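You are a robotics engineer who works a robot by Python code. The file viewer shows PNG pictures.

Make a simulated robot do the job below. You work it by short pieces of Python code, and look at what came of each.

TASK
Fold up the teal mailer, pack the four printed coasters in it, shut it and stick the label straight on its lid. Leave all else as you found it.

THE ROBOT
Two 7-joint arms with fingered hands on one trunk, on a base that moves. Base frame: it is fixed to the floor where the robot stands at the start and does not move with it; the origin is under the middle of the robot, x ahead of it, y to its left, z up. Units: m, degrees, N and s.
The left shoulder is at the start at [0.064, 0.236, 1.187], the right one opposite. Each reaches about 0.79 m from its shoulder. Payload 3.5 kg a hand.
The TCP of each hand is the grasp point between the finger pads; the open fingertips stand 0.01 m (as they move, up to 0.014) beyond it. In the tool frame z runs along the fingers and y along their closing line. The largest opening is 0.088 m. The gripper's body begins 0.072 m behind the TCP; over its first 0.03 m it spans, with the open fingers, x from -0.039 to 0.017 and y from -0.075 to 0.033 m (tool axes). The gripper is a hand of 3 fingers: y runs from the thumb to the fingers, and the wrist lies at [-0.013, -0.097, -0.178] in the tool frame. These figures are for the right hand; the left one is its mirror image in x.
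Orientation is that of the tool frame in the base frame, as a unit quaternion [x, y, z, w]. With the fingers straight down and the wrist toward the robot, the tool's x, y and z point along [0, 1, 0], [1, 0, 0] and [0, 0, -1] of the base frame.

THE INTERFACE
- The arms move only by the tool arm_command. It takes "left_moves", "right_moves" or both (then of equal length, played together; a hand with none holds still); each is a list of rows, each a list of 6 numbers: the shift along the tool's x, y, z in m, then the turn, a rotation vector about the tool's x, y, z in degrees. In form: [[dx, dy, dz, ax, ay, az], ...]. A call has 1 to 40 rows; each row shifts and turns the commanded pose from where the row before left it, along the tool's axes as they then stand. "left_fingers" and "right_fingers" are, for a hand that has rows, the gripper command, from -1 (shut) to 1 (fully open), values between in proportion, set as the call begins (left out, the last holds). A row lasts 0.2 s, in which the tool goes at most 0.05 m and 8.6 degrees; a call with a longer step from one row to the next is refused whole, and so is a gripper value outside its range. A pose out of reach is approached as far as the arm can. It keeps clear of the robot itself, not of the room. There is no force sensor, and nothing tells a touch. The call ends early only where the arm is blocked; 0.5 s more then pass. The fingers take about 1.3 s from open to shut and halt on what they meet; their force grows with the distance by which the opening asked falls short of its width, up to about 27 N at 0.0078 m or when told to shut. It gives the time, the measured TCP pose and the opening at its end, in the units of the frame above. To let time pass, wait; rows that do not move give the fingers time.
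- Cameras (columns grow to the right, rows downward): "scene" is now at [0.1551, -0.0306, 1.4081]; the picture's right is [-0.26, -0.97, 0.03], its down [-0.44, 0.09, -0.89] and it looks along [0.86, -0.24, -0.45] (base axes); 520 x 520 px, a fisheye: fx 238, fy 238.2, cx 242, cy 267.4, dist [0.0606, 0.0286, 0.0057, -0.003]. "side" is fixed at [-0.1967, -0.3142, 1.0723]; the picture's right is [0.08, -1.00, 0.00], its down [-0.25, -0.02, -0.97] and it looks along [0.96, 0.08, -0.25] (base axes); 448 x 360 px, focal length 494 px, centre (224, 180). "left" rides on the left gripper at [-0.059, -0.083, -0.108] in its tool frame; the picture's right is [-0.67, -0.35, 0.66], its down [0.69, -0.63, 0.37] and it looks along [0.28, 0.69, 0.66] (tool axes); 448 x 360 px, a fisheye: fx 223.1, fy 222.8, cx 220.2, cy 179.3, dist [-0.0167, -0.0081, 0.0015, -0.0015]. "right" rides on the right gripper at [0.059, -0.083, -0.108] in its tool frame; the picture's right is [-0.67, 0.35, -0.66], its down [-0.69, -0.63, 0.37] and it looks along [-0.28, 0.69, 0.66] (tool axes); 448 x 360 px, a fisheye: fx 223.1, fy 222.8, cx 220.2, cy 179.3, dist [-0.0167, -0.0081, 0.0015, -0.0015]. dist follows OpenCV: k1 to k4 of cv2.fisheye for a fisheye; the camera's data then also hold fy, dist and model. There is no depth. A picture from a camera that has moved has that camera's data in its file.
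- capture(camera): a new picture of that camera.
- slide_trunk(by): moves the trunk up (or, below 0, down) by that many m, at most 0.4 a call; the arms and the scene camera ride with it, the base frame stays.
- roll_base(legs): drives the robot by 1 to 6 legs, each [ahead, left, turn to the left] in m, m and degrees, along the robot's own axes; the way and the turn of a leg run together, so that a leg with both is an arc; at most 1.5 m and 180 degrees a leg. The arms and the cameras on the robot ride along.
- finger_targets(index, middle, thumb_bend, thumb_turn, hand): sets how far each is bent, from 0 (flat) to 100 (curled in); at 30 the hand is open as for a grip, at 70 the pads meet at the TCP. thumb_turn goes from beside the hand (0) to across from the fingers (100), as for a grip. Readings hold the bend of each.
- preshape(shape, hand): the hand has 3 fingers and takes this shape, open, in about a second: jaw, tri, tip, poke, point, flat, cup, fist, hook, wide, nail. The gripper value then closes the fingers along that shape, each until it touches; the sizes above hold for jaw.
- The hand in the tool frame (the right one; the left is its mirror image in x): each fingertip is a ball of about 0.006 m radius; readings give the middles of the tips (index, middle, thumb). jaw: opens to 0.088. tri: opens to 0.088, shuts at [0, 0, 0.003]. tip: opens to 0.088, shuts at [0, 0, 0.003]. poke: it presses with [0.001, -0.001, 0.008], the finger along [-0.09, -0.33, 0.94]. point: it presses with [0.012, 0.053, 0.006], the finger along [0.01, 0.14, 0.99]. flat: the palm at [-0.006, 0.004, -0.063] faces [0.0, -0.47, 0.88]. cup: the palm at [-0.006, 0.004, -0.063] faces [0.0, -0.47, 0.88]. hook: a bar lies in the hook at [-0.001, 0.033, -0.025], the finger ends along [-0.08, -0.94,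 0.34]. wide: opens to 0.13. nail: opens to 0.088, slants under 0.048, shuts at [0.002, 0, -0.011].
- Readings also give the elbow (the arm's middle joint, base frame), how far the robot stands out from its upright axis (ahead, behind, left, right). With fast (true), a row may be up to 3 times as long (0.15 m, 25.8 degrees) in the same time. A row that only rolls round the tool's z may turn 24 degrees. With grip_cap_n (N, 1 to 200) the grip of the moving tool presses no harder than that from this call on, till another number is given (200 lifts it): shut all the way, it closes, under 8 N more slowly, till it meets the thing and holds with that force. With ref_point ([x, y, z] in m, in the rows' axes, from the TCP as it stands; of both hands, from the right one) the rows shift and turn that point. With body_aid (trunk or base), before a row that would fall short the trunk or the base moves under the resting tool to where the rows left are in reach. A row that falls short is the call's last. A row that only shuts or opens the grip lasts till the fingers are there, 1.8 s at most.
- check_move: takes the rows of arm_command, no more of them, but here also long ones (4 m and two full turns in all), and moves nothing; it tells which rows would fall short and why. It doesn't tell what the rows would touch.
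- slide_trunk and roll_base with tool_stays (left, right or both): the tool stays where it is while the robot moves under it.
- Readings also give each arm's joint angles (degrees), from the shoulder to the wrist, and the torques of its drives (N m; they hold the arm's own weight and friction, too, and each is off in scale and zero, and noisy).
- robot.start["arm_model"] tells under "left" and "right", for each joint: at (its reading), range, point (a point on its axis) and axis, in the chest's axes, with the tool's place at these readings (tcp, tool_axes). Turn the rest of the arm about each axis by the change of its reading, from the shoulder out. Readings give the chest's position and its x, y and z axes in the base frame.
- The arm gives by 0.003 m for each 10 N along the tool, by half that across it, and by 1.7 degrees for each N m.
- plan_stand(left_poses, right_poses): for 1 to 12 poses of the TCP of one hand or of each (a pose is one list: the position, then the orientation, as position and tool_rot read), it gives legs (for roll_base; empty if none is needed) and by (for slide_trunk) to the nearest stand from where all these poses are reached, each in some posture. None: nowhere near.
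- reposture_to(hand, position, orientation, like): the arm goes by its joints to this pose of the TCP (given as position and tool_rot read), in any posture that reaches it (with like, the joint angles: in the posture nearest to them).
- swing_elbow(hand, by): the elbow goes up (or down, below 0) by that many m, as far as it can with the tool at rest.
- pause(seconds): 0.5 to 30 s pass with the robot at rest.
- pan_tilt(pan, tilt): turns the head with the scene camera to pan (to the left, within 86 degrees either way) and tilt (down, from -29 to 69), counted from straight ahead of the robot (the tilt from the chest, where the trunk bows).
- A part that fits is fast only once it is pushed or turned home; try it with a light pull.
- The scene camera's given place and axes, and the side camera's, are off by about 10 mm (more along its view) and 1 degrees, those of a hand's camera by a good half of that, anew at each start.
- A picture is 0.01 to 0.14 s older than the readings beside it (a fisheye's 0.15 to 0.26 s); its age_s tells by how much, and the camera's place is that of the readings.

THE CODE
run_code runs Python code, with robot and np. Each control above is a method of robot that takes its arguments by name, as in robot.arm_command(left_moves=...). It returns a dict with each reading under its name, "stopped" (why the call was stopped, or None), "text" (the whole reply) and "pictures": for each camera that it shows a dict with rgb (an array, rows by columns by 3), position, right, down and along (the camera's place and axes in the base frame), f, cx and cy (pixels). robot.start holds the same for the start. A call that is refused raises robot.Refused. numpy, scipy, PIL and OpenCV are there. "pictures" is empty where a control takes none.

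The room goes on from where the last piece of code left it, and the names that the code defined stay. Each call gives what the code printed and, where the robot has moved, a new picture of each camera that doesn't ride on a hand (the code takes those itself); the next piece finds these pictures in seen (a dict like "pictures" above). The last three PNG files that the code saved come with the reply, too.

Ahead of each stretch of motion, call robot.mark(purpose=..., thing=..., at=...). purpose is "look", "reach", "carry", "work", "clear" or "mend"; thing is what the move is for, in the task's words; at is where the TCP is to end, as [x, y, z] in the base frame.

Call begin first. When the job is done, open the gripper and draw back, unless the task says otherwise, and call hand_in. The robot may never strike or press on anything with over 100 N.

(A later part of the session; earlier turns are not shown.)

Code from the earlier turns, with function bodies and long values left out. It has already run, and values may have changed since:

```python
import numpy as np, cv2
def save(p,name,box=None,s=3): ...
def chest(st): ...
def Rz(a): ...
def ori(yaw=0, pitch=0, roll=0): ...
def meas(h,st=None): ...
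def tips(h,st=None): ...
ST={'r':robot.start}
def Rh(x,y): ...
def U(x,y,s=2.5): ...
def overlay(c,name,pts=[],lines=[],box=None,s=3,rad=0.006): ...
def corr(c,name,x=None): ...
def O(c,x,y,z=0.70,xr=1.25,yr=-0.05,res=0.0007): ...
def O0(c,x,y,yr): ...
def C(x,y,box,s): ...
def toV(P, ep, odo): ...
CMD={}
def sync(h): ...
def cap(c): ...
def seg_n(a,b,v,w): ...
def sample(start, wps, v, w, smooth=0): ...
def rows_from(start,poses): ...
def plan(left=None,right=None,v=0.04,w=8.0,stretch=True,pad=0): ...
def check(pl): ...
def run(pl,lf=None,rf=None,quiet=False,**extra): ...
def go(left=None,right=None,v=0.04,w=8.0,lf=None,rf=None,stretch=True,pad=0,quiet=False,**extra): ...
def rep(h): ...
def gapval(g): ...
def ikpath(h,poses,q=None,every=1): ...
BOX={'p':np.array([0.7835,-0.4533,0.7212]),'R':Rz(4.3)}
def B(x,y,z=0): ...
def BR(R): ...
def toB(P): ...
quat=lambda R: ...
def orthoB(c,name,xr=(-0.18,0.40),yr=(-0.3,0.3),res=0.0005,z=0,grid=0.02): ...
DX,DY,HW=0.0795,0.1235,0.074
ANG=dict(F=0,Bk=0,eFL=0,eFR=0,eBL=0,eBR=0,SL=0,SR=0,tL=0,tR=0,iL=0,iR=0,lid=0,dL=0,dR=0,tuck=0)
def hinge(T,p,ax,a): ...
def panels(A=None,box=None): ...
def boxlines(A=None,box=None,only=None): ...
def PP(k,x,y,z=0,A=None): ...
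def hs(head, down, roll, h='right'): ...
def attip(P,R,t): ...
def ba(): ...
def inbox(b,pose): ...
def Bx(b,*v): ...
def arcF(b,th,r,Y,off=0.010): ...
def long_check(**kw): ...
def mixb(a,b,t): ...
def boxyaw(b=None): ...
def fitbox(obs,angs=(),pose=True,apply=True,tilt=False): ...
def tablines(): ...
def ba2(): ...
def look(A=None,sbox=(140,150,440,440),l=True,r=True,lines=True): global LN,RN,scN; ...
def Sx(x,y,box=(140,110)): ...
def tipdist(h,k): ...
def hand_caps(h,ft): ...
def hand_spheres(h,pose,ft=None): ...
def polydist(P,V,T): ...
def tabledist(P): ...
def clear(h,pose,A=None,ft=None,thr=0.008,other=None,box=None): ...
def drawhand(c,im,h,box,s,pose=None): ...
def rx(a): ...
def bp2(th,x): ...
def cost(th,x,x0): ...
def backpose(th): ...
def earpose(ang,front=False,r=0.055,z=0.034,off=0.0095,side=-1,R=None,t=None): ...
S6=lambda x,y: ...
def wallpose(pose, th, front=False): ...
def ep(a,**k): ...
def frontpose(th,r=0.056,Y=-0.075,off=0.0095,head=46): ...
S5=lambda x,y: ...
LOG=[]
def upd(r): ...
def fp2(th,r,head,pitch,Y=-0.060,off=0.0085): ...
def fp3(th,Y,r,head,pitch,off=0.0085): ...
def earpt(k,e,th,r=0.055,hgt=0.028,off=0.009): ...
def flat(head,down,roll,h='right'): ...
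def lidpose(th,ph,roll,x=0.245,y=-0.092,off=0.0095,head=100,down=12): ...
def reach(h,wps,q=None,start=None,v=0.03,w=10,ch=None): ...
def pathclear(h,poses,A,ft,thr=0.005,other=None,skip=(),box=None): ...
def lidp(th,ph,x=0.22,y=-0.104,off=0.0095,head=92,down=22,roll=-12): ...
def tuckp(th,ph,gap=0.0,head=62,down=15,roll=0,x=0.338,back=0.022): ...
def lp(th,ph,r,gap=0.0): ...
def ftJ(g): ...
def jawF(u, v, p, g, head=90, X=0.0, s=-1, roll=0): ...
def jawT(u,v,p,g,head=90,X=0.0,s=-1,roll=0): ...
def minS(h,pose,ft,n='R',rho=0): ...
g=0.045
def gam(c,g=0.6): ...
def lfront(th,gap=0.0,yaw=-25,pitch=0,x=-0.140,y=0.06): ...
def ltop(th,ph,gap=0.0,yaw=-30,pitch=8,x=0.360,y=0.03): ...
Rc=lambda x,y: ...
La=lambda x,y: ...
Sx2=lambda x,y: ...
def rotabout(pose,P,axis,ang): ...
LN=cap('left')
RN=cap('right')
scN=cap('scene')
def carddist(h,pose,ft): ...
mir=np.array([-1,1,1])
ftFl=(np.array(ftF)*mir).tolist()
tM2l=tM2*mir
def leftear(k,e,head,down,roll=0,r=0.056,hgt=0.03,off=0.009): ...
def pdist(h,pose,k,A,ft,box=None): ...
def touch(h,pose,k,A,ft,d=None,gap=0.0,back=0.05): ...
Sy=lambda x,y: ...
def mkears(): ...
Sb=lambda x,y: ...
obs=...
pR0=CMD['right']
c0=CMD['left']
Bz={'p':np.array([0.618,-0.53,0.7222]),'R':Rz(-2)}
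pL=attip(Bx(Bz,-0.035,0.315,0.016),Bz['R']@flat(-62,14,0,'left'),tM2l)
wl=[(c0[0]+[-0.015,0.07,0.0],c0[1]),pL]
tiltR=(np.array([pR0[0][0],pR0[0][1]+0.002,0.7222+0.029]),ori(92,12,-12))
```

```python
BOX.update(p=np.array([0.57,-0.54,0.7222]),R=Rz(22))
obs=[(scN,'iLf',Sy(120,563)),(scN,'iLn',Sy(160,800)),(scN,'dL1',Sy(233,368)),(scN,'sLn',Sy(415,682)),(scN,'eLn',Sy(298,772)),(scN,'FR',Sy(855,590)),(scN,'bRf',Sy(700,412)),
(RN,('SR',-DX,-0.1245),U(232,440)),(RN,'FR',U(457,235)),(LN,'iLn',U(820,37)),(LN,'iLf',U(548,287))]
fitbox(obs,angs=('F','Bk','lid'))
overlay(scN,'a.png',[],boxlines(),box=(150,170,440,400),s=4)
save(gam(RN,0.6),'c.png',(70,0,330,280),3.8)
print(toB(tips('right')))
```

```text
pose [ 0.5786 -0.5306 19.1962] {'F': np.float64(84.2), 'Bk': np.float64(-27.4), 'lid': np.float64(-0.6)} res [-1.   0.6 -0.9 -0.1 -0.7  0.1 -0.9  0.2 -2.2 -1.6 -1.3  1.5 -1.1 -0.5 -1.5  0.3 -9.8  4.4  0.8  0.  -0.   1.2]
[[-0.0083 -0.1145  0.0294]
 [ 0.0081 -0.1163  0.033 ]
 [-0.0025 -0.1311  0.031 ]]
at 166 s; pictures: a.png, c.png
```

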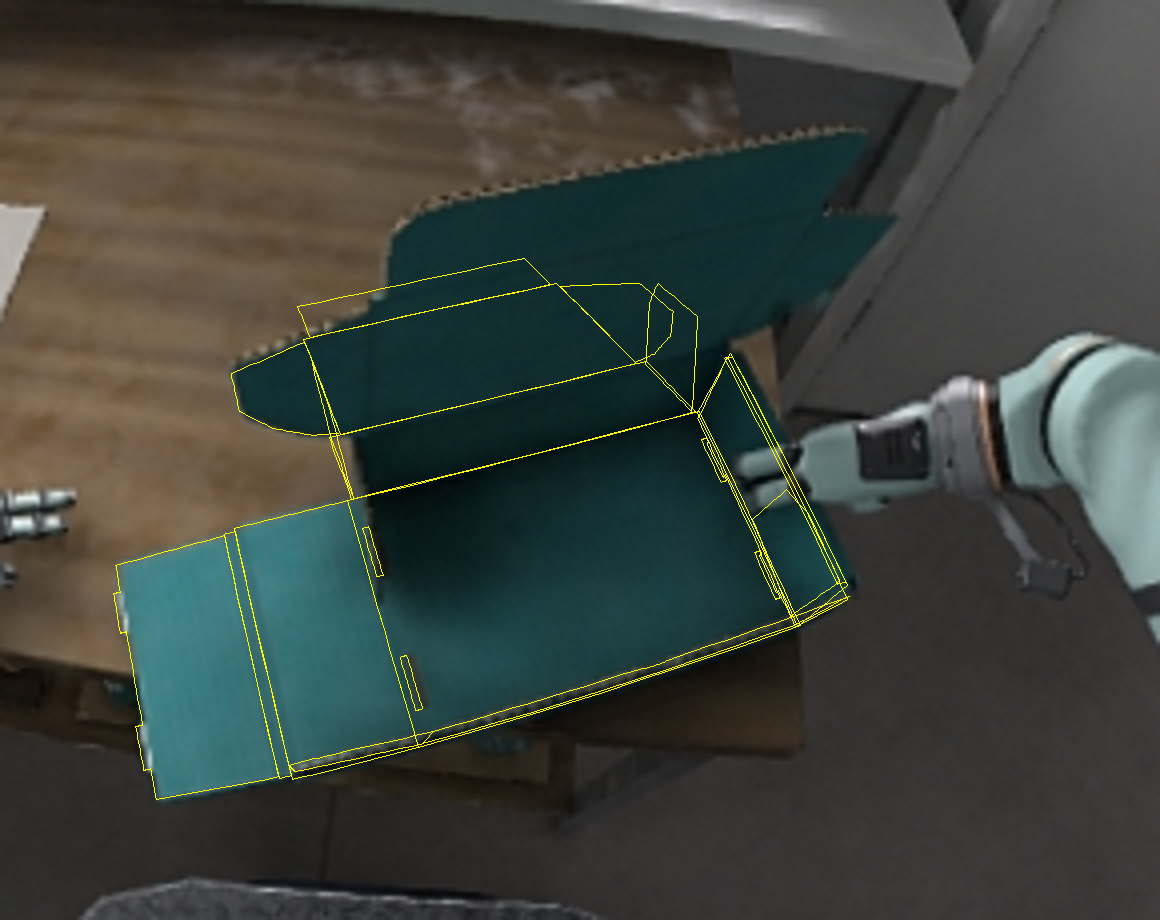

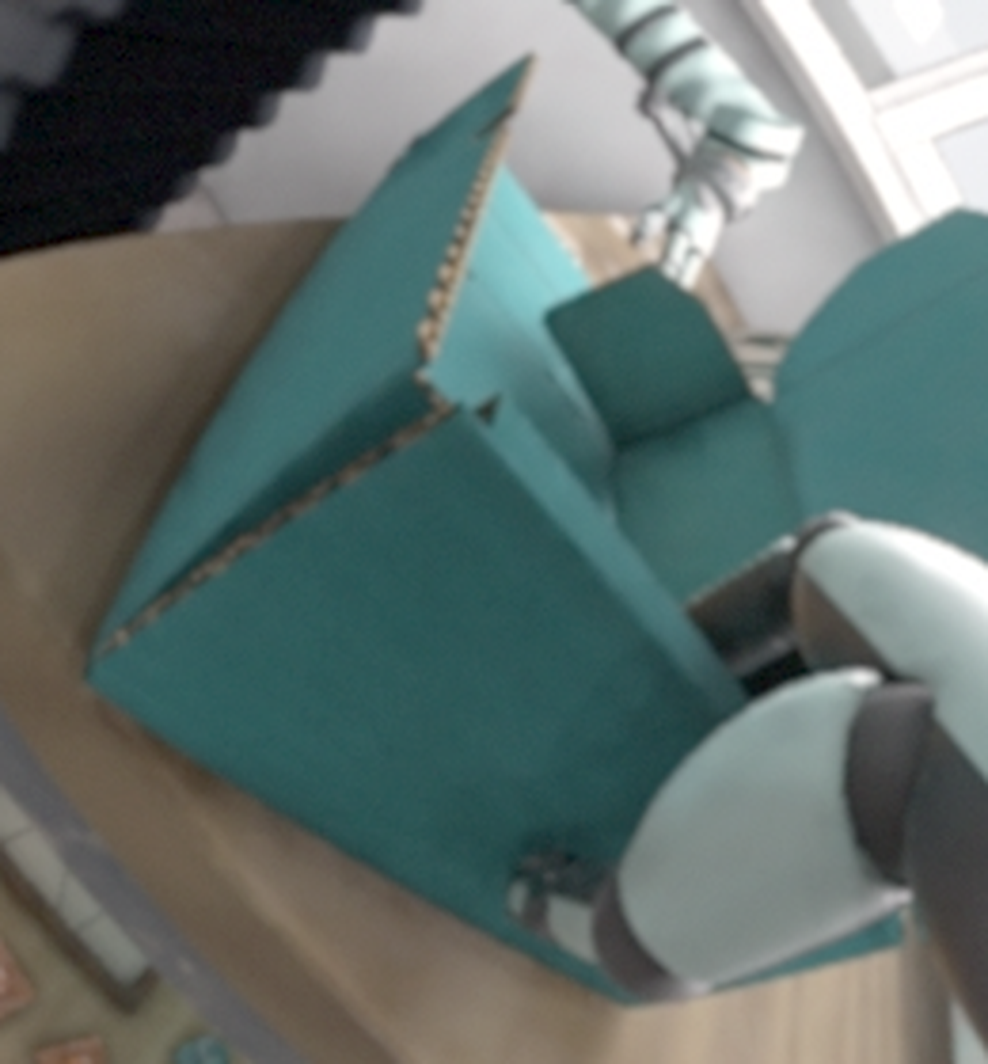

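```python
ANG.update(Bk=83,lid=17,F=82,eFL=2,eBL=85)
def jawL(u,v,p,X=0.0,roll=0,head=90,g=0.045): return jawF(u,v,p,g,head,X=X,s=1,roll=roll)
def holdR(): return (B(0.0,-0.035,-0.001),BR(ori(45,-2)))
EB,EF=mkears()
def leftpaths(ro):
    ra=[jawL(u,v,p,X,r_,hd) for u,v,p,X,r_,hd in [(-0.085,-0.07,38,-0.062,20,80),(-0.075,-0.02,42,-0.06,ro,82),(-0.06,0.015,45,-0.05,ro,85),(-0.04,0.044,48,-0.03,ro,90),(-0.019,0.064,52,-0.01,ro,90),(0.021,0.101,54,0,ro,90),(0.041,0.082,32,0,ro*.8,90),(0.047,0.036,6,0,ro*.4,90),(0.013,0.03,0,0,0,90)]]
    return ra
print(leftpaths(30)[4][1]@[0,0,1])
c,Cc=chest(ST['r'])
for dx,dy in ((0,0),(-0.05,0),(-0.1,0),(0,-0.08),(-0.06,-0.08)):
    ch=(c+[dx,dy,0],Cc); s='%5.2f %5.2f'%(dx,dy)
    e,m,Q=reach('left',EF,ch=ch); s+=' ear %.3f %3d'%(e,m)
    for ro in (0,15,30):
        e,m,Q=reach('left',leftpaths(ro),ch=ch); s+=' | ro%d %.3f %3d'%(ro,e,m)
    e,m,Q=reach('right',[holdR()],ch=ch); s+=' || R %.3f %3d'%(e,m)
    print(s)
```

```text
[ 0.6966 -0.4801 -0.5332]
 0.00  0.00 ear 0.075   0 | ro0 0.000  16 | ro15 0.000  12 | ro30 0.000  10 || R 0.000  24
-0.05  0.00 ear 0.000   1 | ro0 0.000  17 | ro15 0.000  18 | ro30 0.000  14 || R 0.000  32
-0.10  0.00 ear 0.000   6 | ro0 0.000  18 | ro15 0.000  18 | ro30 0.000  15 || R 0.000  36
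 0.00 -0.08 ear 0.042   0 | ro0 0.000  12 | ro15 0.000   8 | ro30 0.000   5 || R 0.000  25
-0.06 -0.08 ear 0.000   1 | ro0 0.000  22 | ro15 0.000  19 | ro30 0.000  14 || R 0.000  32
at 166 s; pictures: none, as the robot has not moved
```

```python
cs,Cs=chest(robot.start); print(cs,Cs.round(3))
for dz_ in (0,0.05):
    ch=(cs+[0.175,-0.421,dz_],Cs); s='%5.2f'%dz_
    e,m,Q=reach('left',EF,ch=ch); s+=' ear %.3f %3d'%(e,m)
    for ro in (0,15,30):
        e,m,Q=reach('left',leftpaths(ro),ch=ch); s+=' | ro%d %.3f %3d'%(ro,e,m)
    e,m,Q=reach('right',[holdR()],ch=ch); s+=' || R %.3f %3d'%(e,m)
    print(s)
for r in LOG:
    pass
print(sorted({(round(r['chest position'][2],2),round(r['chest axes'][0][2],2)) for r in LOG if isinstance(r,dict) and 'chest position' in r}))
print(robot.plan_stand(left_poses=[list(map(float,p[0]))+quat(p[1]) for p in (EF[0],EF[3],EF[-1])+tuple(leftpaths(15)[i] for i in (0,4,5,8))],right_poses=[list(map(float,holdR()[0]))+quat(holdR()[1])])['text'])
```

```text
[ 0.0044 -0.0029  1.1757] [[ 0.994  0.     0.11 ]
 [ 0.     1.    -0.002]
 [-0.11   0.002  0.994]]
 0.00 ear 0.000  17 | ro0 0.000  14 | ro15 0.000  15 | ro30 0.000  10 || R 0.000  34
 0.05 ear 0.000  18 | ro0 0.000  14 | ro15 0.000  14 | ro30 0.000   8 || R 0.000  35
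[(1.08, -0.23), (1.08, -0.22), (1.09, -0.22)]
legs: [[0.0, -0.075, 0.0]]
by: 0.0
at 166 s; pictures: scene, side
```

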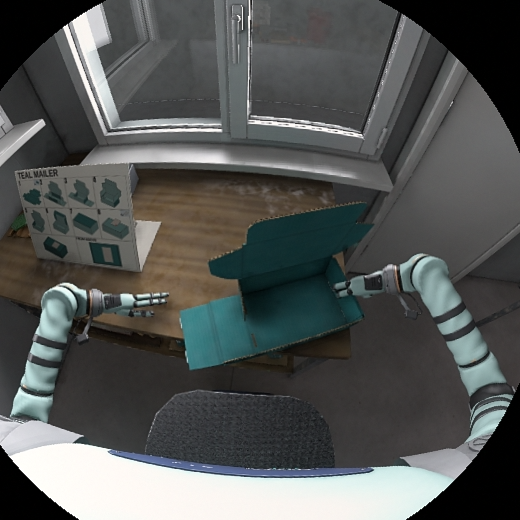

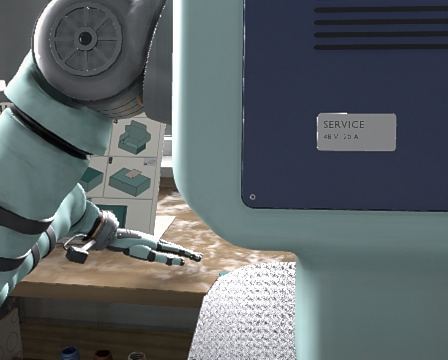

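```python
c0=CMD['right']; pO=(c0[0]+[0,0,0.012],ori(94,3,-6))
robot.mark(purpose='clear',thing='right side wall of the teal mailer',at=[float(x) for x in pO[0]+[0,0,0.09]])
pl={'right':[c0,c0]+plan(right=[pO],v=0.005,w=4)['right']}
run(pl,rf=1)
r=upd(robot.slide_trunk(by=0.09)); print(r['stopped'],r['chest position'],r['left_position'],r['right_position'])
sync('left'); sync('right')
look(sbox=(150,190,440,420))
```

```text
right t=169.0 p [ 0.6136 -0.6486  0.7654] err mm [ 0.2 -0.1  2.2] rot [-0.3 -0.5 -0.1] gap 0.0845 bend [31.0, 30.0, 32.0, 98.0] q [28, 58, -19, 110, 116, -85, -39]
None [0.1796, -0.4213, 1.1767] [0.5501, -0.1441, 0.7893] [0.6139, -0.6491, 0.8554]
at 171 s; pictures: scene, side, a.png, b.png, c.png
```

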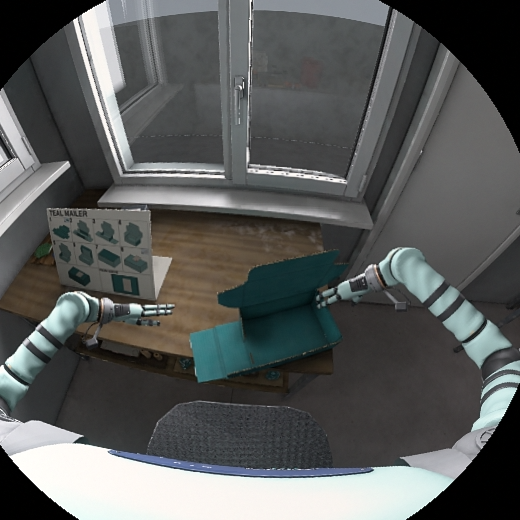

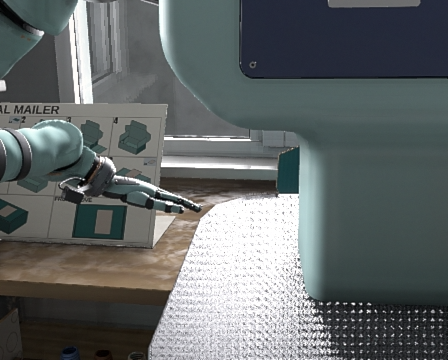

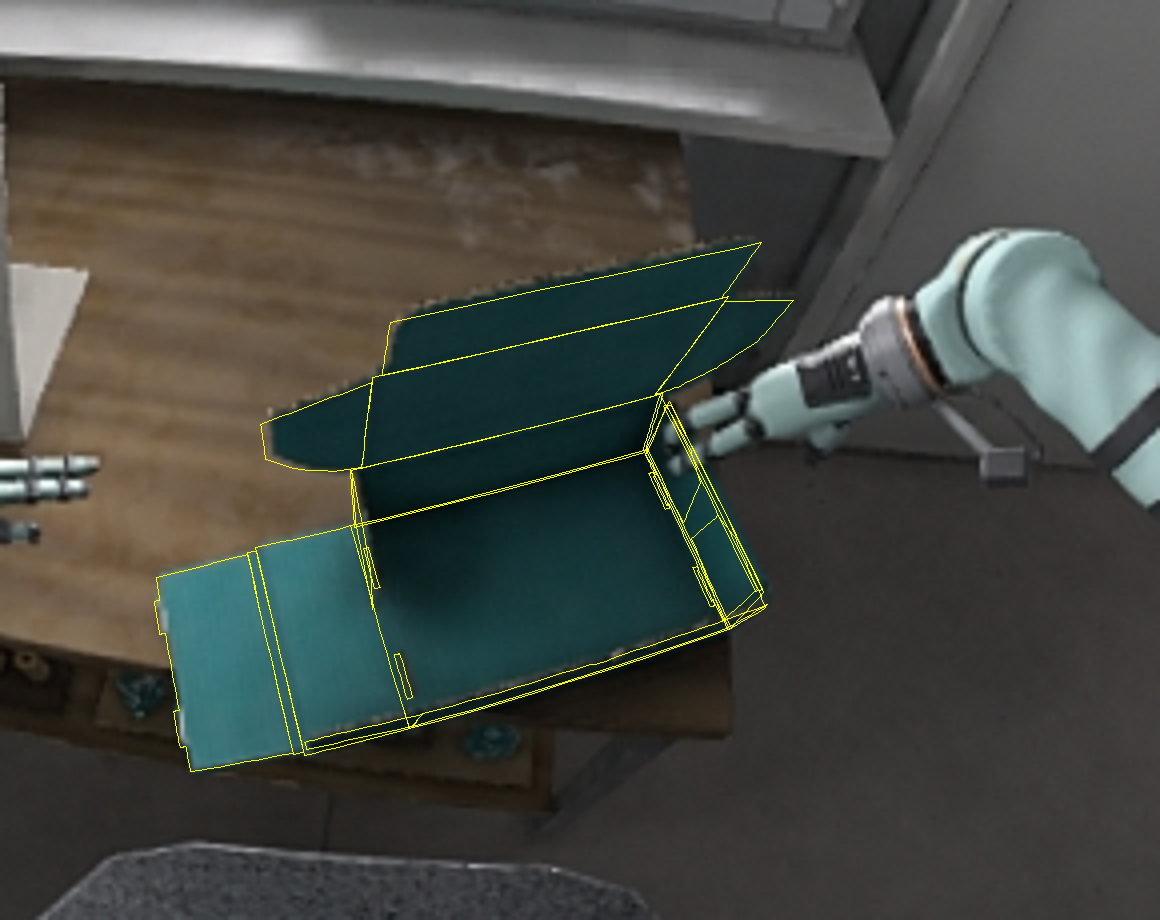

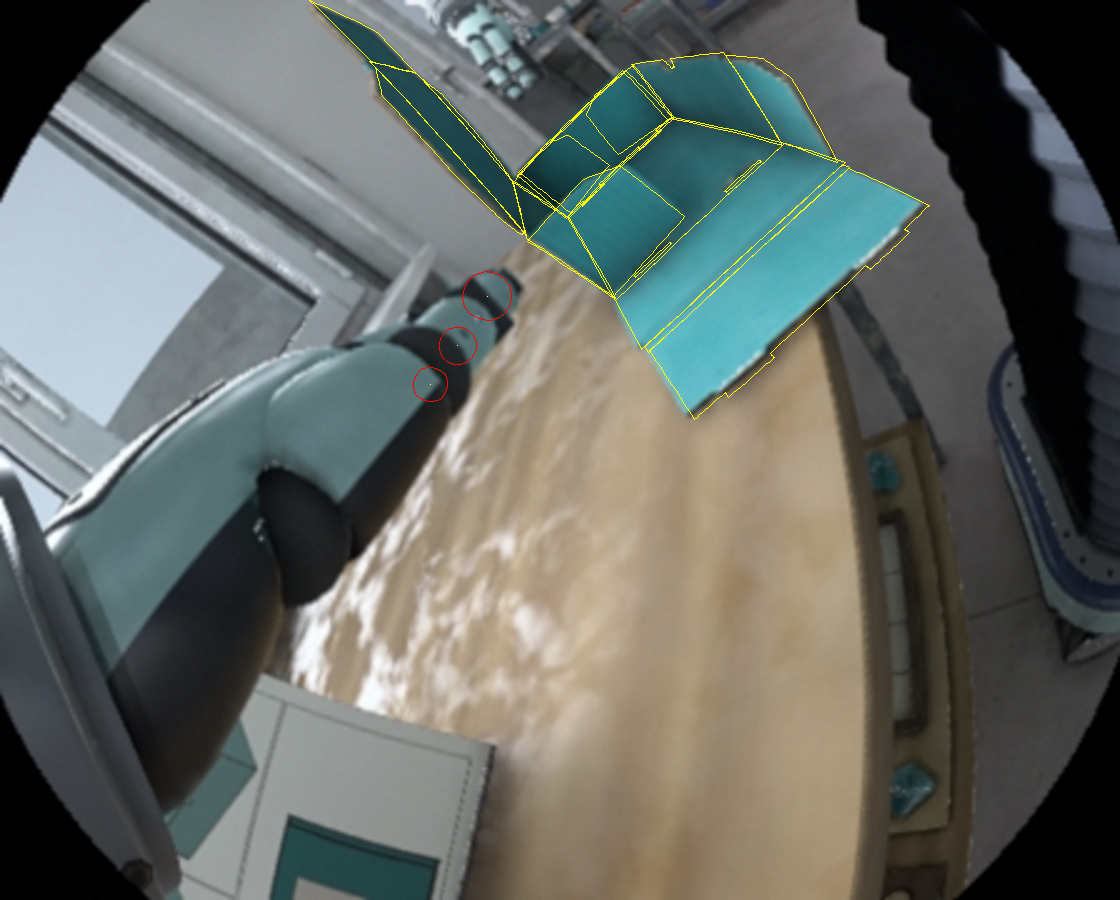

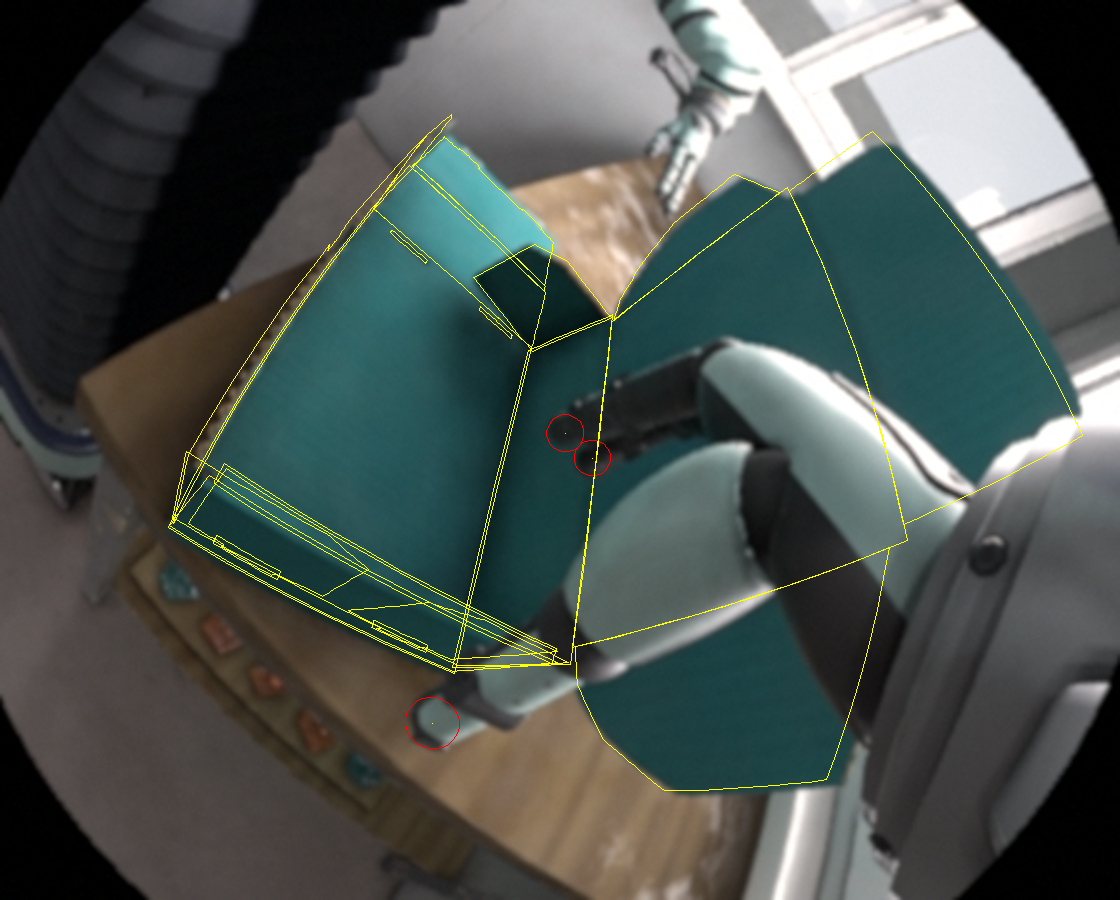

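```python
Sz=lambda x,y: C(x,y,(150,190),4)
obs=[(scN,'iLf',Sz(158,577)),(scN,'iLn',Sz(193,768)),(scN,'dL1',Sz(269,416)),(scN,'dR1',Sz(793,294)),(scN,'sLn',Sz(406,674)),(scN,'notch',Sz(620,655)),
(RN,('SR',-DX,-0.1245),U(172,527)),(RN,('SR',DX,-0.1245),U(453,675)),(RN,'FR',U(197,462)),(RN,'hL',U(613,319)),(RN,'eLfb',U(474,279)),(RN,'bLf',U(531,350)),(LN,'iLn',U(922,204)),(LN,'iLf',U(690,413)),(LN,'eLfb',U(684,216)),(LN,'eLnb',U(833,158))]
fitbox(obs,angs=('F','Bk','lid','eBL','eFL','iL'))
KF=[(2,-74,14,0,0.056),(30,-72,19,0,0.056),(60,-74,25,4,0.056),(90,-82,30,10,0.056),(120,-92,35,16,0.056),(145,-101,38,22,0.058),(164,-105,40,25,0.060)]
EB,EF=mkears()
RH=holdR(); RH=(B(0.0,-0.036,-0.001),BR(ori(48,-2)))
wr=[(B(-0.005,-0.06,0.11),BR(ori(58,0))),(RH[0]+[0,0,0.07],RH[1]),(RH[0]+[0,0,0.02],RH[1]),RH+(0.008,)]
f0=(EF[0][0]-BOX['R'][:,0]*0.012,EF[0][1])
wl=[attip(B(-0.10,0.26,0.06),f0[1],tM2l),f0+(0.03,)]
pl=plan(left=wl,right=wr,v=0.04)
print(len(pl['left']),pathclear('left',pl['left'],None,ftFl,0.012),pathclear('right',pl['right'],None,ftJ(0.088),0.012))
print(clear('left',EF[-1],{'eFL':164},ftFl,0.008,other=(RH,ftJ(0.088))))
check(pl); print(reach('left',wl+EF)[:2])
```

```text
pose [ 0.5792 -0.5323 19.0724] {'F': np.float64(84.8), 'Bk': np.float64(82.4), 'lid': np.float64(17.7), 'eBL': np.float64(84.5), 'eFL': np.float64(2.5), 'iL': np.float64(1.6)} res [-0.  -0.3 -0.2  0.5 -1.6  0.   1.9 -0.3 -0.1  0.3 -4.6  0.6 -1.6  0.5  0.4 -0.3 -0.5  1.   0.1 -0.6  0.1 -0.1  0.5  1.3  0.9 -0.8 -0.3  1.  -0.4
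  0.1  0.8  2.3]
9 {} {'base:f': (-6, 8), 'table:f': (-9, 8), 'base:th': (-7, 8), 'table:th': (-4, 8)}
{'F:th': 2, 'eFL:f': 0, 'eFL:th': 1}
every row is in reach
left fingertips at the last pose, as now bent (base frame): [[0.405, -0.401, 0.752], [0.426, -0.397, 0.748], [0.365, -0.384, 0.763]]
right fingertips at the last pose, as now bent (base frame): [[0.604, -0.519, 0.717], [0.618, -0.524, 0.716], [0.57, -0.613, 0.722]]
(np.float64(0.0001943852850450723), np.float64(13.224840050087352))
at 171 s; pictures: scene, side
```

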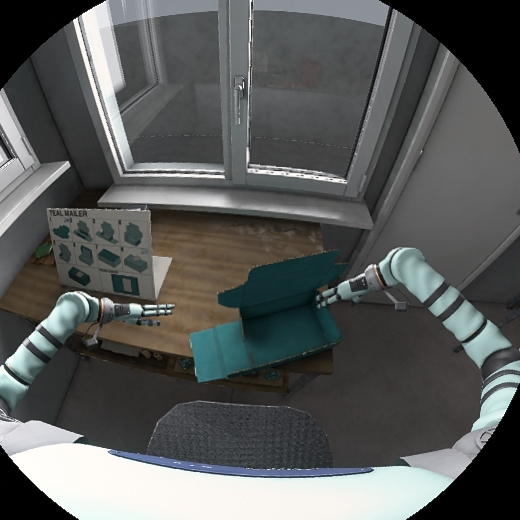

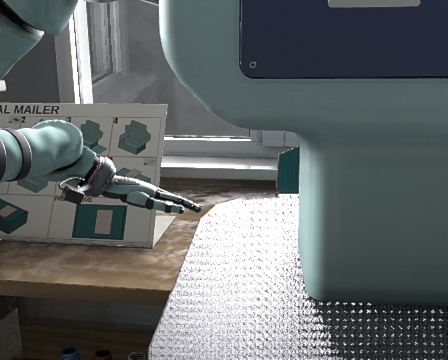

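```python
RH=(B(0.0,-0.036,0.001),BR(ori(48,-2)))
wr=[(B(-0.005,-0.06,0.11),BR(ori(58,0))),(RH[0]+[0,0,0.07],RH[1]),(RH[0]+[0,0,0.018],RH[1]),RH+(0.008,)]
robot.mark(purpose='reach',thing='front left ear of the teal mailer',at=[float(x) for x in f0[0]])
go(left=wl,right=wr,v=0.04)
print(toB(tips('right')),toB(tips('left')))
look(sbox=(150,190,440,420),l=False)
```

```text
left t=173.7 p [ 0.3707 -0.3377  0.7117] err mm [-1.9 -1.7 -0.9] rot [ 0.  -0.1  0. ] gap 0.0809 bend [1.0, 1.0, 70.0, 0.0] q [-30, 19, -27, 122, 51, -48, -38]
right t=173.7 p [ 0.59   -0.5663  0.7329] err mm [-1.  -0.   9.7] rot [ 1.9 -1.2  0.1] gap 0.0818 bend [31.0, 31.0, 33.0, 97.0] q [28, 45, -46, 98, 78, -56, -15]
[[ 0.0281  0.0038  0.0084]
 [ 0.038  -0.006   0.0075]
 [-0.0341 -0.0725  0.0095]] [[-0.1227  0.1793  0.0281]
 [-0.102   0.1761  0.0237]
 [-0.1562  0.2073  0.0397]]
at 174 s; pictures: scene, side, a.png, c.png
```

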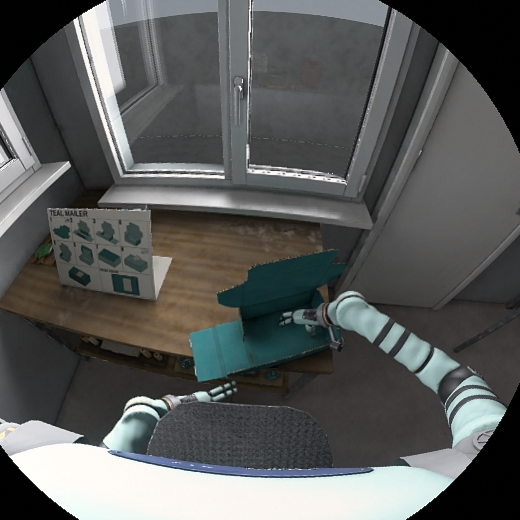

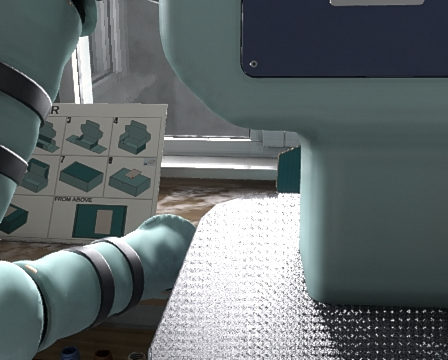

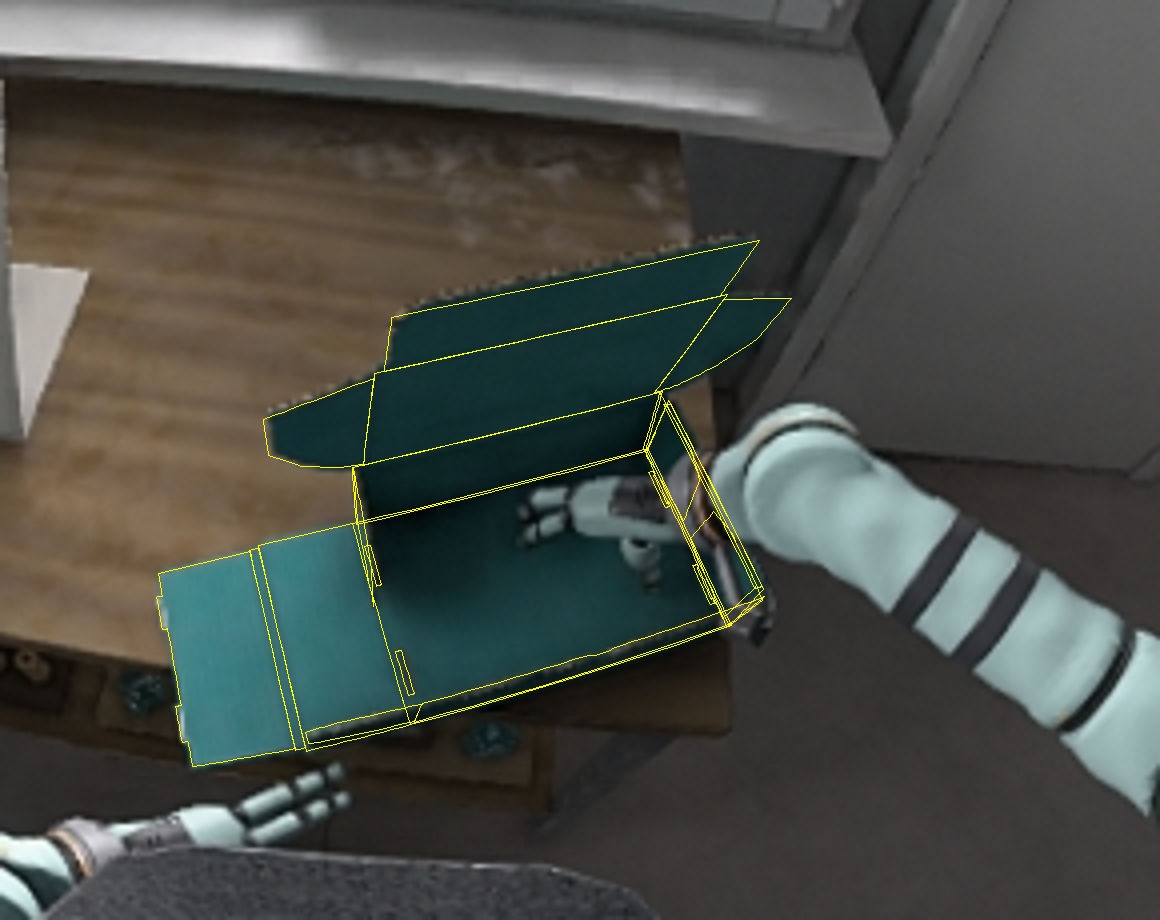

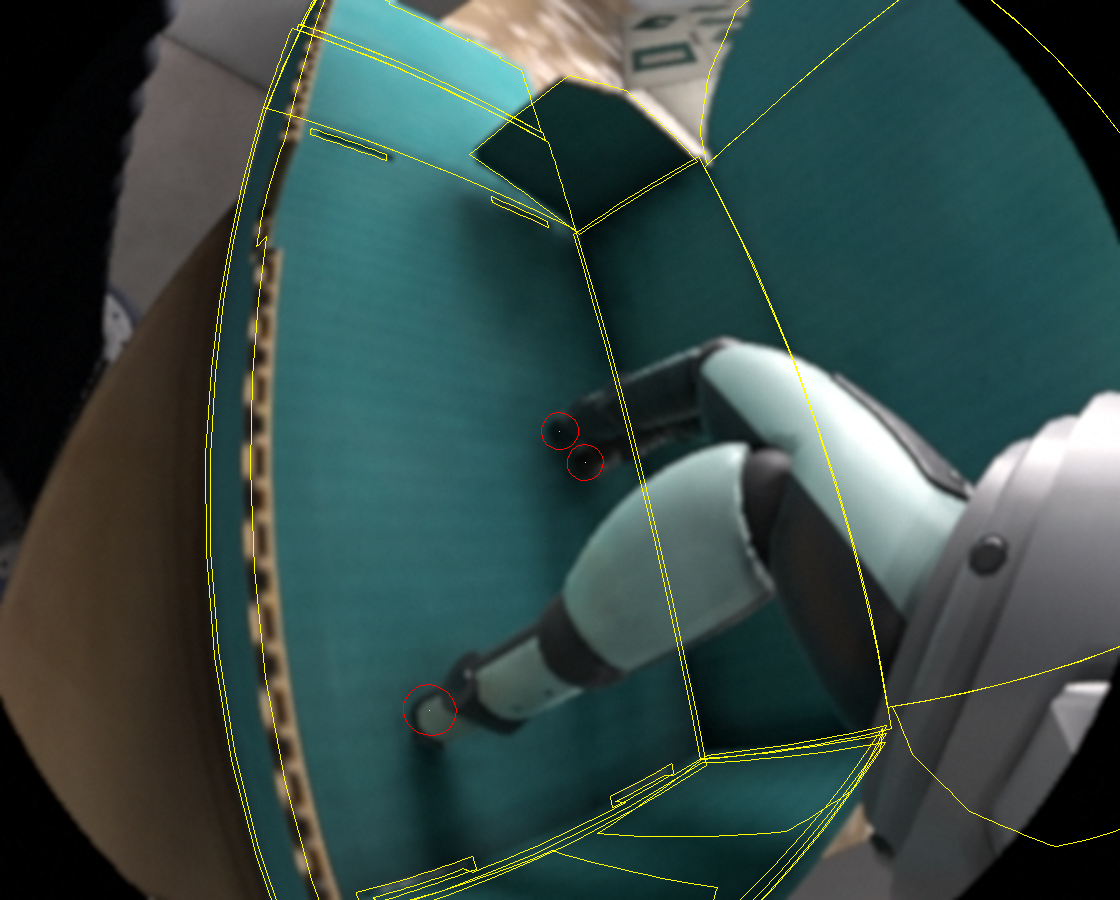

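```python
out=[EF[5]+(0.02,),EF[4]+(0.025,),EF[3]+(0.03,),attip(B(-0.04,0.16,0.038),BR(flat(-80,22,5,'left')),tM2l)+(0.04,),attip(B(-0.085,0.175,0.04),BR(flat(-80,8,0,'left')),tM2l)+(0.04,),attip(B(-0.112,0.17,0.025),BR(flat(-80,0,0,'left')),tM2l)+(0.04,)]
ftJl=lambda g_: (np.array(ftJ(g_))*mir).tolist()
print(clear('left',out[-1][:2],{'eFL':85},ftFl,0.02),clear('left',out[-1][:2],{'eFL':85},ftJl(0.088),0.02),reach('left',EF+out)[:2])
pl=plan(left=[EF[0]+(0.012,)]+[p+(0.016,) for p in EF[1:-1]]+[EF[-1]+(0.01,)]+out,w=7); r=check(pl)
```

```text
{} {} (np.float64(0.0002519054730946191), np.float64(20.296466764556556))
every row is in reach
left fingertips at the last pose, as now bent (base frame): [[0.397, -0.409, 0.747], [0.418, -0.408, 0.744], [0.357, -0.387, 0.749]]
at 174 s; pictures: scene, side
```

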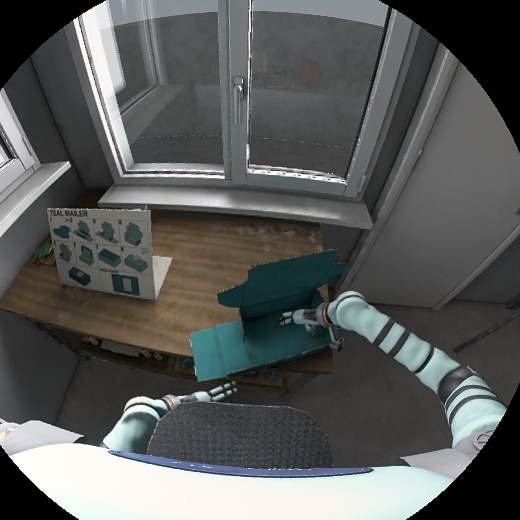

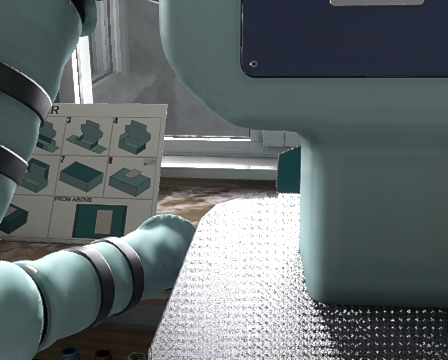

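```python
robot.mark(purpose='work',thing='front left ear of the teal mailer',at=[float(x) for x in EF[-1][0]])
run(pl)
ANG.update(eFL=85)
look(sbox=(150,190,440,420),l=False)
```

```text
left t=178.6 p [ 0.3781 -0.3504  0.6912] err mm [1.8 0.5 0.2] rot [ 0.1 -0.2  0. ] gap 0.0809 bend [0.0, 0.0, 70.0, 0.0] q [-23, 27, -32, 109, 90, -32, -78]
at 179 s; pictures: scene, side, a.png, c.png
```

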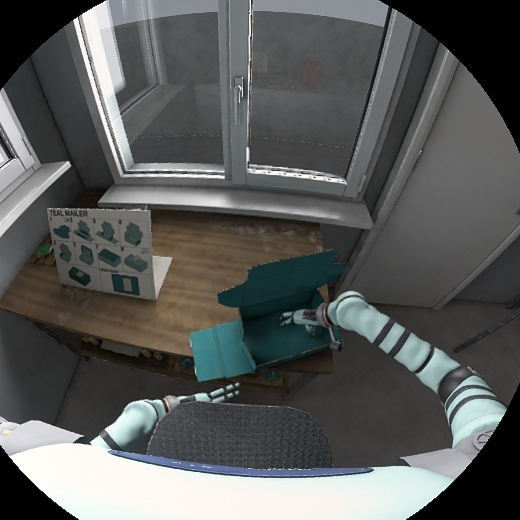

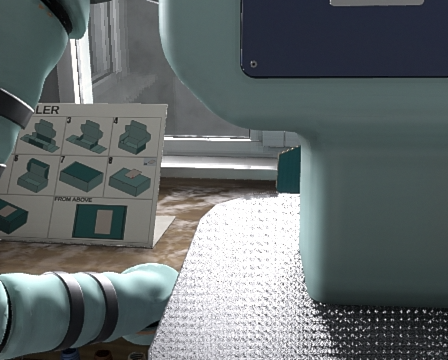

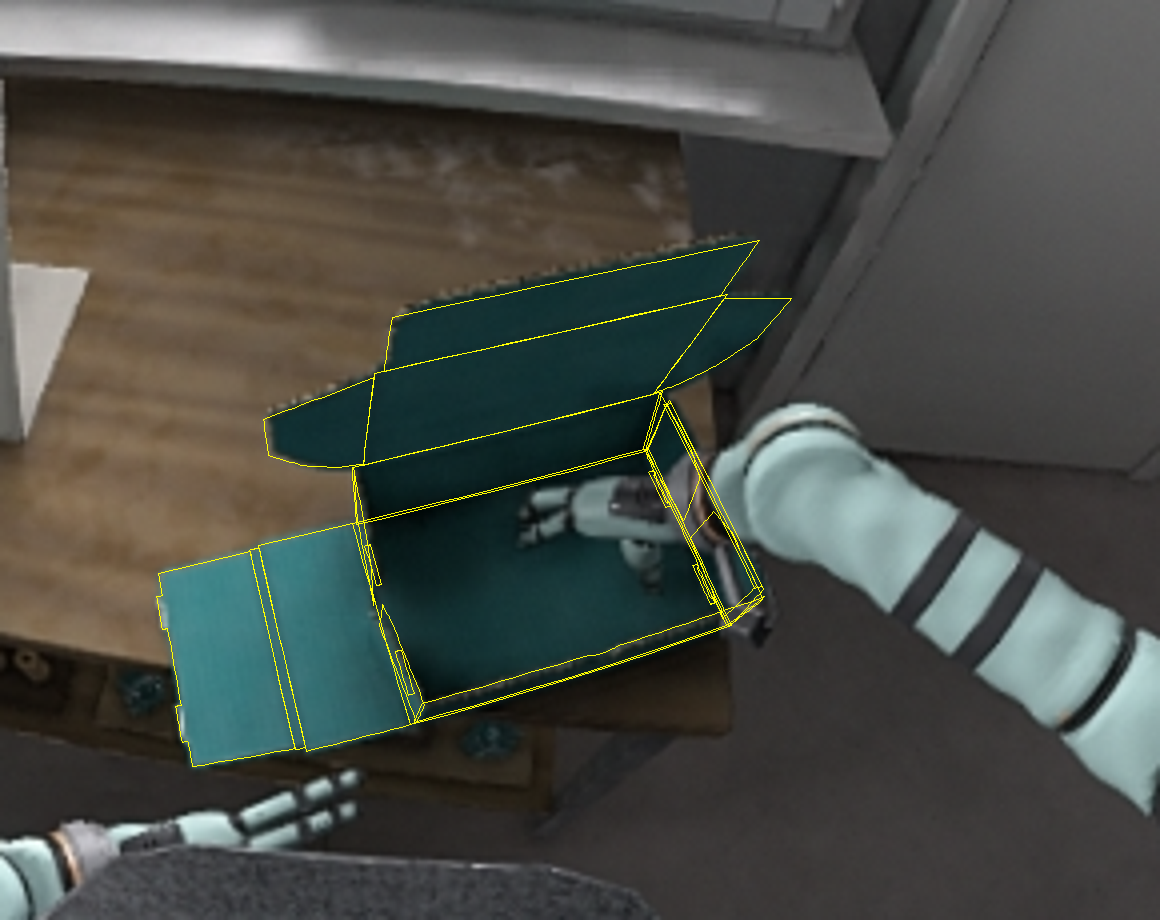

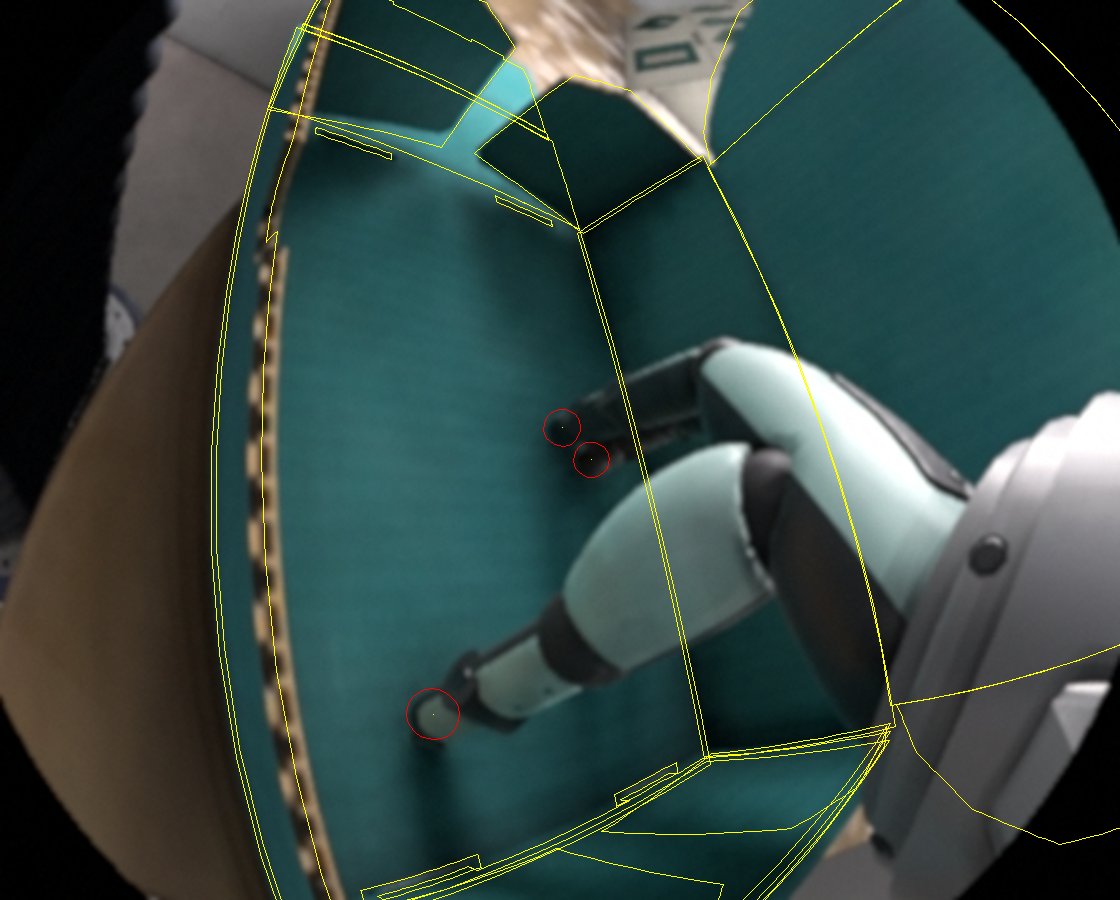

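```python
robot.mark(purpose='reach',thing='left side wall of the teal mailer',at=[float(x) for x in jawL(-0.075,-0.07,38,-0.056,18,85)[0]])
upd(robot.preshape(shape='jaw',hand='left'))
ANG.update(eFL=78)
RK=[(-0.078,-0.072,38,-0.056,18,85),(-0.08,-0.03,41,-0.056,20,85),(-0.078,0.01,44,-0.054,20,86),(-0.068,0.048,47,-0.046,20,88),(-0.05,0.08,50,-0.03,20,90),(-0.022,0.102,53,-0.014,20,90),(0.002,0.105,54,-0.006,20,90),(0.021,0.101,54,-0.003,20,90),(0.033,0.096,45,-0.002,19,90),(0.039,0.087,36,0,17,90)]
LP=[jawL(u,v,p,X,ro,hd) for u,v,p,X,ro,hd in RK]
for k,p in zip(RK,LP):
    th=toB(p[0]+p[1]@np.array(ftJl(g)[2]))
    print(k,minS('left',p,ftJl(g),'L'),minS('left',p,ftJl(g),'L',50),'thumb',round(DY-th[1],3),round(th[2],3),{a:b for a,b in clear('left',p,None,ftJl(g),0.012,other=(meas('right'),None)).items() if a[:2] not in('SL','tL','iL')})
pre=jawL(-0.075,-0.068,35,-0.112,12,82)
pl=plan(left=[pre,LP[0]],v=0.035); print(len(pl['left']),pathclear('left',pl['left'],None,ftJl(0.07),0.012))
pl=plan(left=[pre,LP[0]]+[p+(0.018,) for p in LP[1:6]]+[p+(0.011,) for p in LP[6:]],v=0.035,w=5); print(len(pl['left'])); check(pl); print(reach('left',[pre]+LP)[:2])
```

```text
(-0.078, -0.072, 38, -0.056, 18, 85) (np.float64(-6.0), np.str_('palm'), 0.153) None thumb -0.123 -0.107 {}
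(-0.08, -0.03, 41, -0.056, 20, 85) (np.float64(12.0), np.str_('f'), 0.091) (np.float64(4.0), np.str_('f'), 0.091) thumb -0.123 -0.067 {}
(-0.078, 0.01, 44, -0.054, 20, 86) (np.float64(33.0), np.str_('f'), 0.102) (np.float64(21.0), np.str_('f'), 0.086) thumb -0.119 -0.029 {}
(-0.068, 0.048, 47, -0.046, 20, 88) (np.float64(50.0), np.str_('f'), 0.119) (np.float64(38.0), np.str_('f'), 0.081) thumb -0.107 0.007 {}
(-0.05, 0.08, 50, -0.03, 20, 90) (np.float64(65.0), np.str_('f'), 0.113) (np.float64(53.0), np.str_('f'), 0.092) thumb -0.087 0.037 {}
(-0.022, 0.102, 53, -0.014, 20, 90) (np.float64(82.0), np.str_('f'), 0.102) (np.float64(68.0), np.str_('f'), 0.102) thumb -0.057 0.057 {}
(0.002, 0.105, 54, -0.006, 20, 90) (np.float64(96.0), np.str_('f'), 0.103) (np.float64(81.0), np.str_('f'), 0.103) thumb -0.032 0.059 {}
(0.021, 0.101, 54, -0.003, 20, 90) (np.float64(106.0), np.str_('f'), 0.102) (np.float64(92.0), np.str_('f'), 0.102) thumb -0.013 0.055 {'eFL:th': 0}
(0.033, 0.096, 45, -0.002, 19, 90) (np.float64(114.0), np.str_('f'), 0.1) (np.float64(100.0), np.str_('f'), 0.1) thumb -0.008 0.056 {'eFL:th': -1, 'eBL:th': 11}
(0.039, 0.087, 36, 0, 17, 90) (np.float64(119.0), np.str_('f'), 0.094) (np.float64(108.0), np.str_('f'), 0.094) thumb -0.008 0.054 {'eFL:th': 1, 'eBL:th': 9}
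4 {}
24
left hand would fall short: row 1, 2, 3, 4, 5 (row 1: the arm would meet the robot's body; short by 0.02 m and 5.0 degrees; another posture of the arm reaches the last pose; with body_aid the robot looks for a place from which the rows are in reach)
left fingertips at the last pose, as now bent (base frame): [[0.55, -0.472, 0.824], [0.563, -0.467, 0.826], [0.523, -0.402, 0.766]]
(np.float64(0.00018017424029049227), np.float64(29.563600139294955))
at 180 s; pictures: scene, side
```

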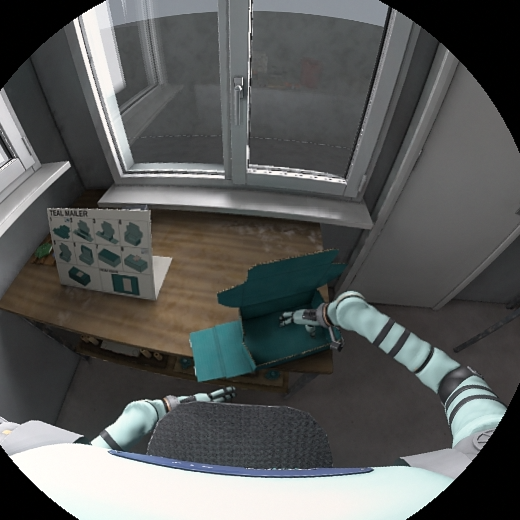

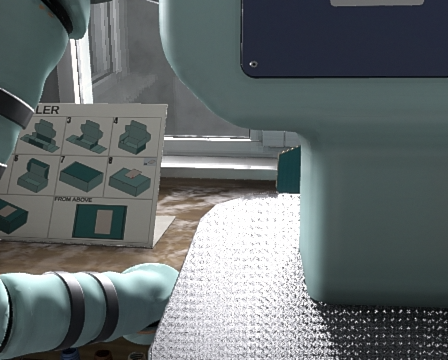

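```python
for hd0,ro0 in ((98,6),(104,0),(108,-6)):
    RK[0]=(-0.078,-0.070,38,-0.056,ro0,hd0); RK[1]=(-0.08,-0.03,41,-0.056,ro0,hd0); RK[2]=(-0.078,0.01,44,-0.054,(ro0+12)/2,(hd0+94)/2); RK[3]=(-0.068,0.048,47,-0.046,14,93)
    LP=[jawL(u,v,p,X,ro,hd) for u,v,p,X,ro,hd in RK]
    pre=jawL(-0.075,-0.066,35,-0.112,ro0,hd0-2)
    pre0=jawL(-0.078,-0.02,32,-0.118,ro0,hd0-8)
    pl=plan(left=[pre0,pre,LP[0]],v=0.035); print(hd0,len(pl['left']),pathclear('left',pl['left'],None,ftJl(0.07),0.012),[clear('left',p,None,ftJl(g),0.015).get('table:f') for p in LP[:4]])
    pl=plan(left=[pre0,pre,LP[0]]+[p+(0.018,) for p in LP[1:6]]+[p+(0.011,) for p in LP[6:]],v=0.035,w=5); r=check(pl)
    if 'every row' in r['text']: break
```

```text
98 5 {'iL:palm': (9, 3)} [None, None, None, None]
left hand would fall short: row 2, 3, 4 (row 2: the arm would meet the robot's body; short by 0.003 m and 2.0 degrees; another posture of the arm reaches the last pose; with body_aid the robot looks for a place from which the rows are in reach)
left fingertips at the last pose, as now bent (base frame): [[0.55, -0.472, 0.824], [0.563, -0.467, 0.826], [0.524, -0.402, 0.766]]
104 6 {'iL:palm': (6, 3), 'table:ring': (5, 5), 'table:wrist': (-1, 5)} [14, 14, None, None]
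every row is in reach
left fingertips at the last pose, as now bent (base frame): [[0.55, -0.472, 0.824], [0.563, -0.467, 0.826], [0.523, -0.402, 0.766]]
at 180 s; pictures: scene, side
```

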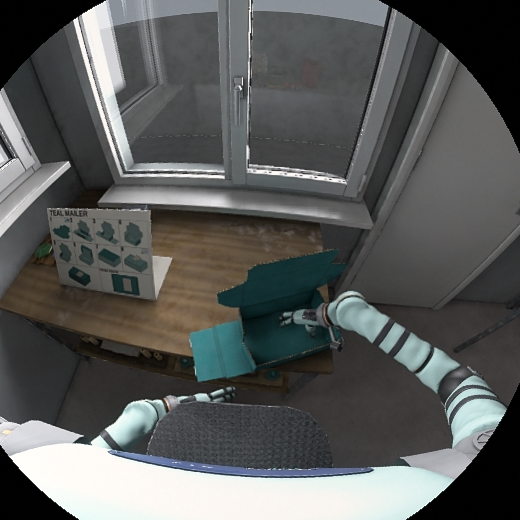

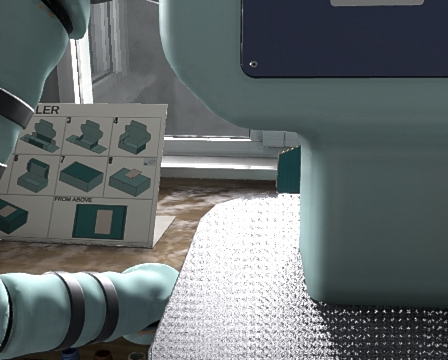

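```python
for hd0,ro0,X0 in ((95,6,-0.060),(97,6,-0.062),(98,4,-0.064)):
    RK[0]=(-0.078,-0.070,38,X0,ro0,hd0); RK[1]=(-0.08,-0.03,41,X0,ro0+2,hd0-1); RK[2]=(-0.078,0.01,44,-0.056,12,92); RK[3]=(-0.068,0.048,47,-0.046,16,90)
    LP=[jawL(u,v,p,X,ro,hd) for u,v,p,X,ro,hd in RK]
    pre=jawL(-0.075,-0.066,35,-0.110,0,102)
    pre0=jawL(-0.078,-0.02,32,-0.118,0,96)
    pl=plan(left=[pre0,pre]+LP[:3],v=0.02); print(hd0,len(pl['left']),{k:v for k,v in pathclear('left',pl['left'],None,ftJl(0.05),0.03).items() if k.startswith('table')})
    pl=plan(left=[pre0,pre,LP[0]]+[p+(0.018,) for p in LP[1:6]]+[p+(0.011,) for p in LP[6:]],v=0.035,w=5); r=check(pl)
    if 'every row' in r['text']: break
```

```text
95 11 {'table:f': (17, 9)}
every row is in reach
left fingertips at the last pose, as now bent (base frame): [[0.55, -0.473, 0.824], [0.563, -0.467, 0.826], [0.524, -0.402, 0.766]]
at 180 s; pictures: scene, side
```

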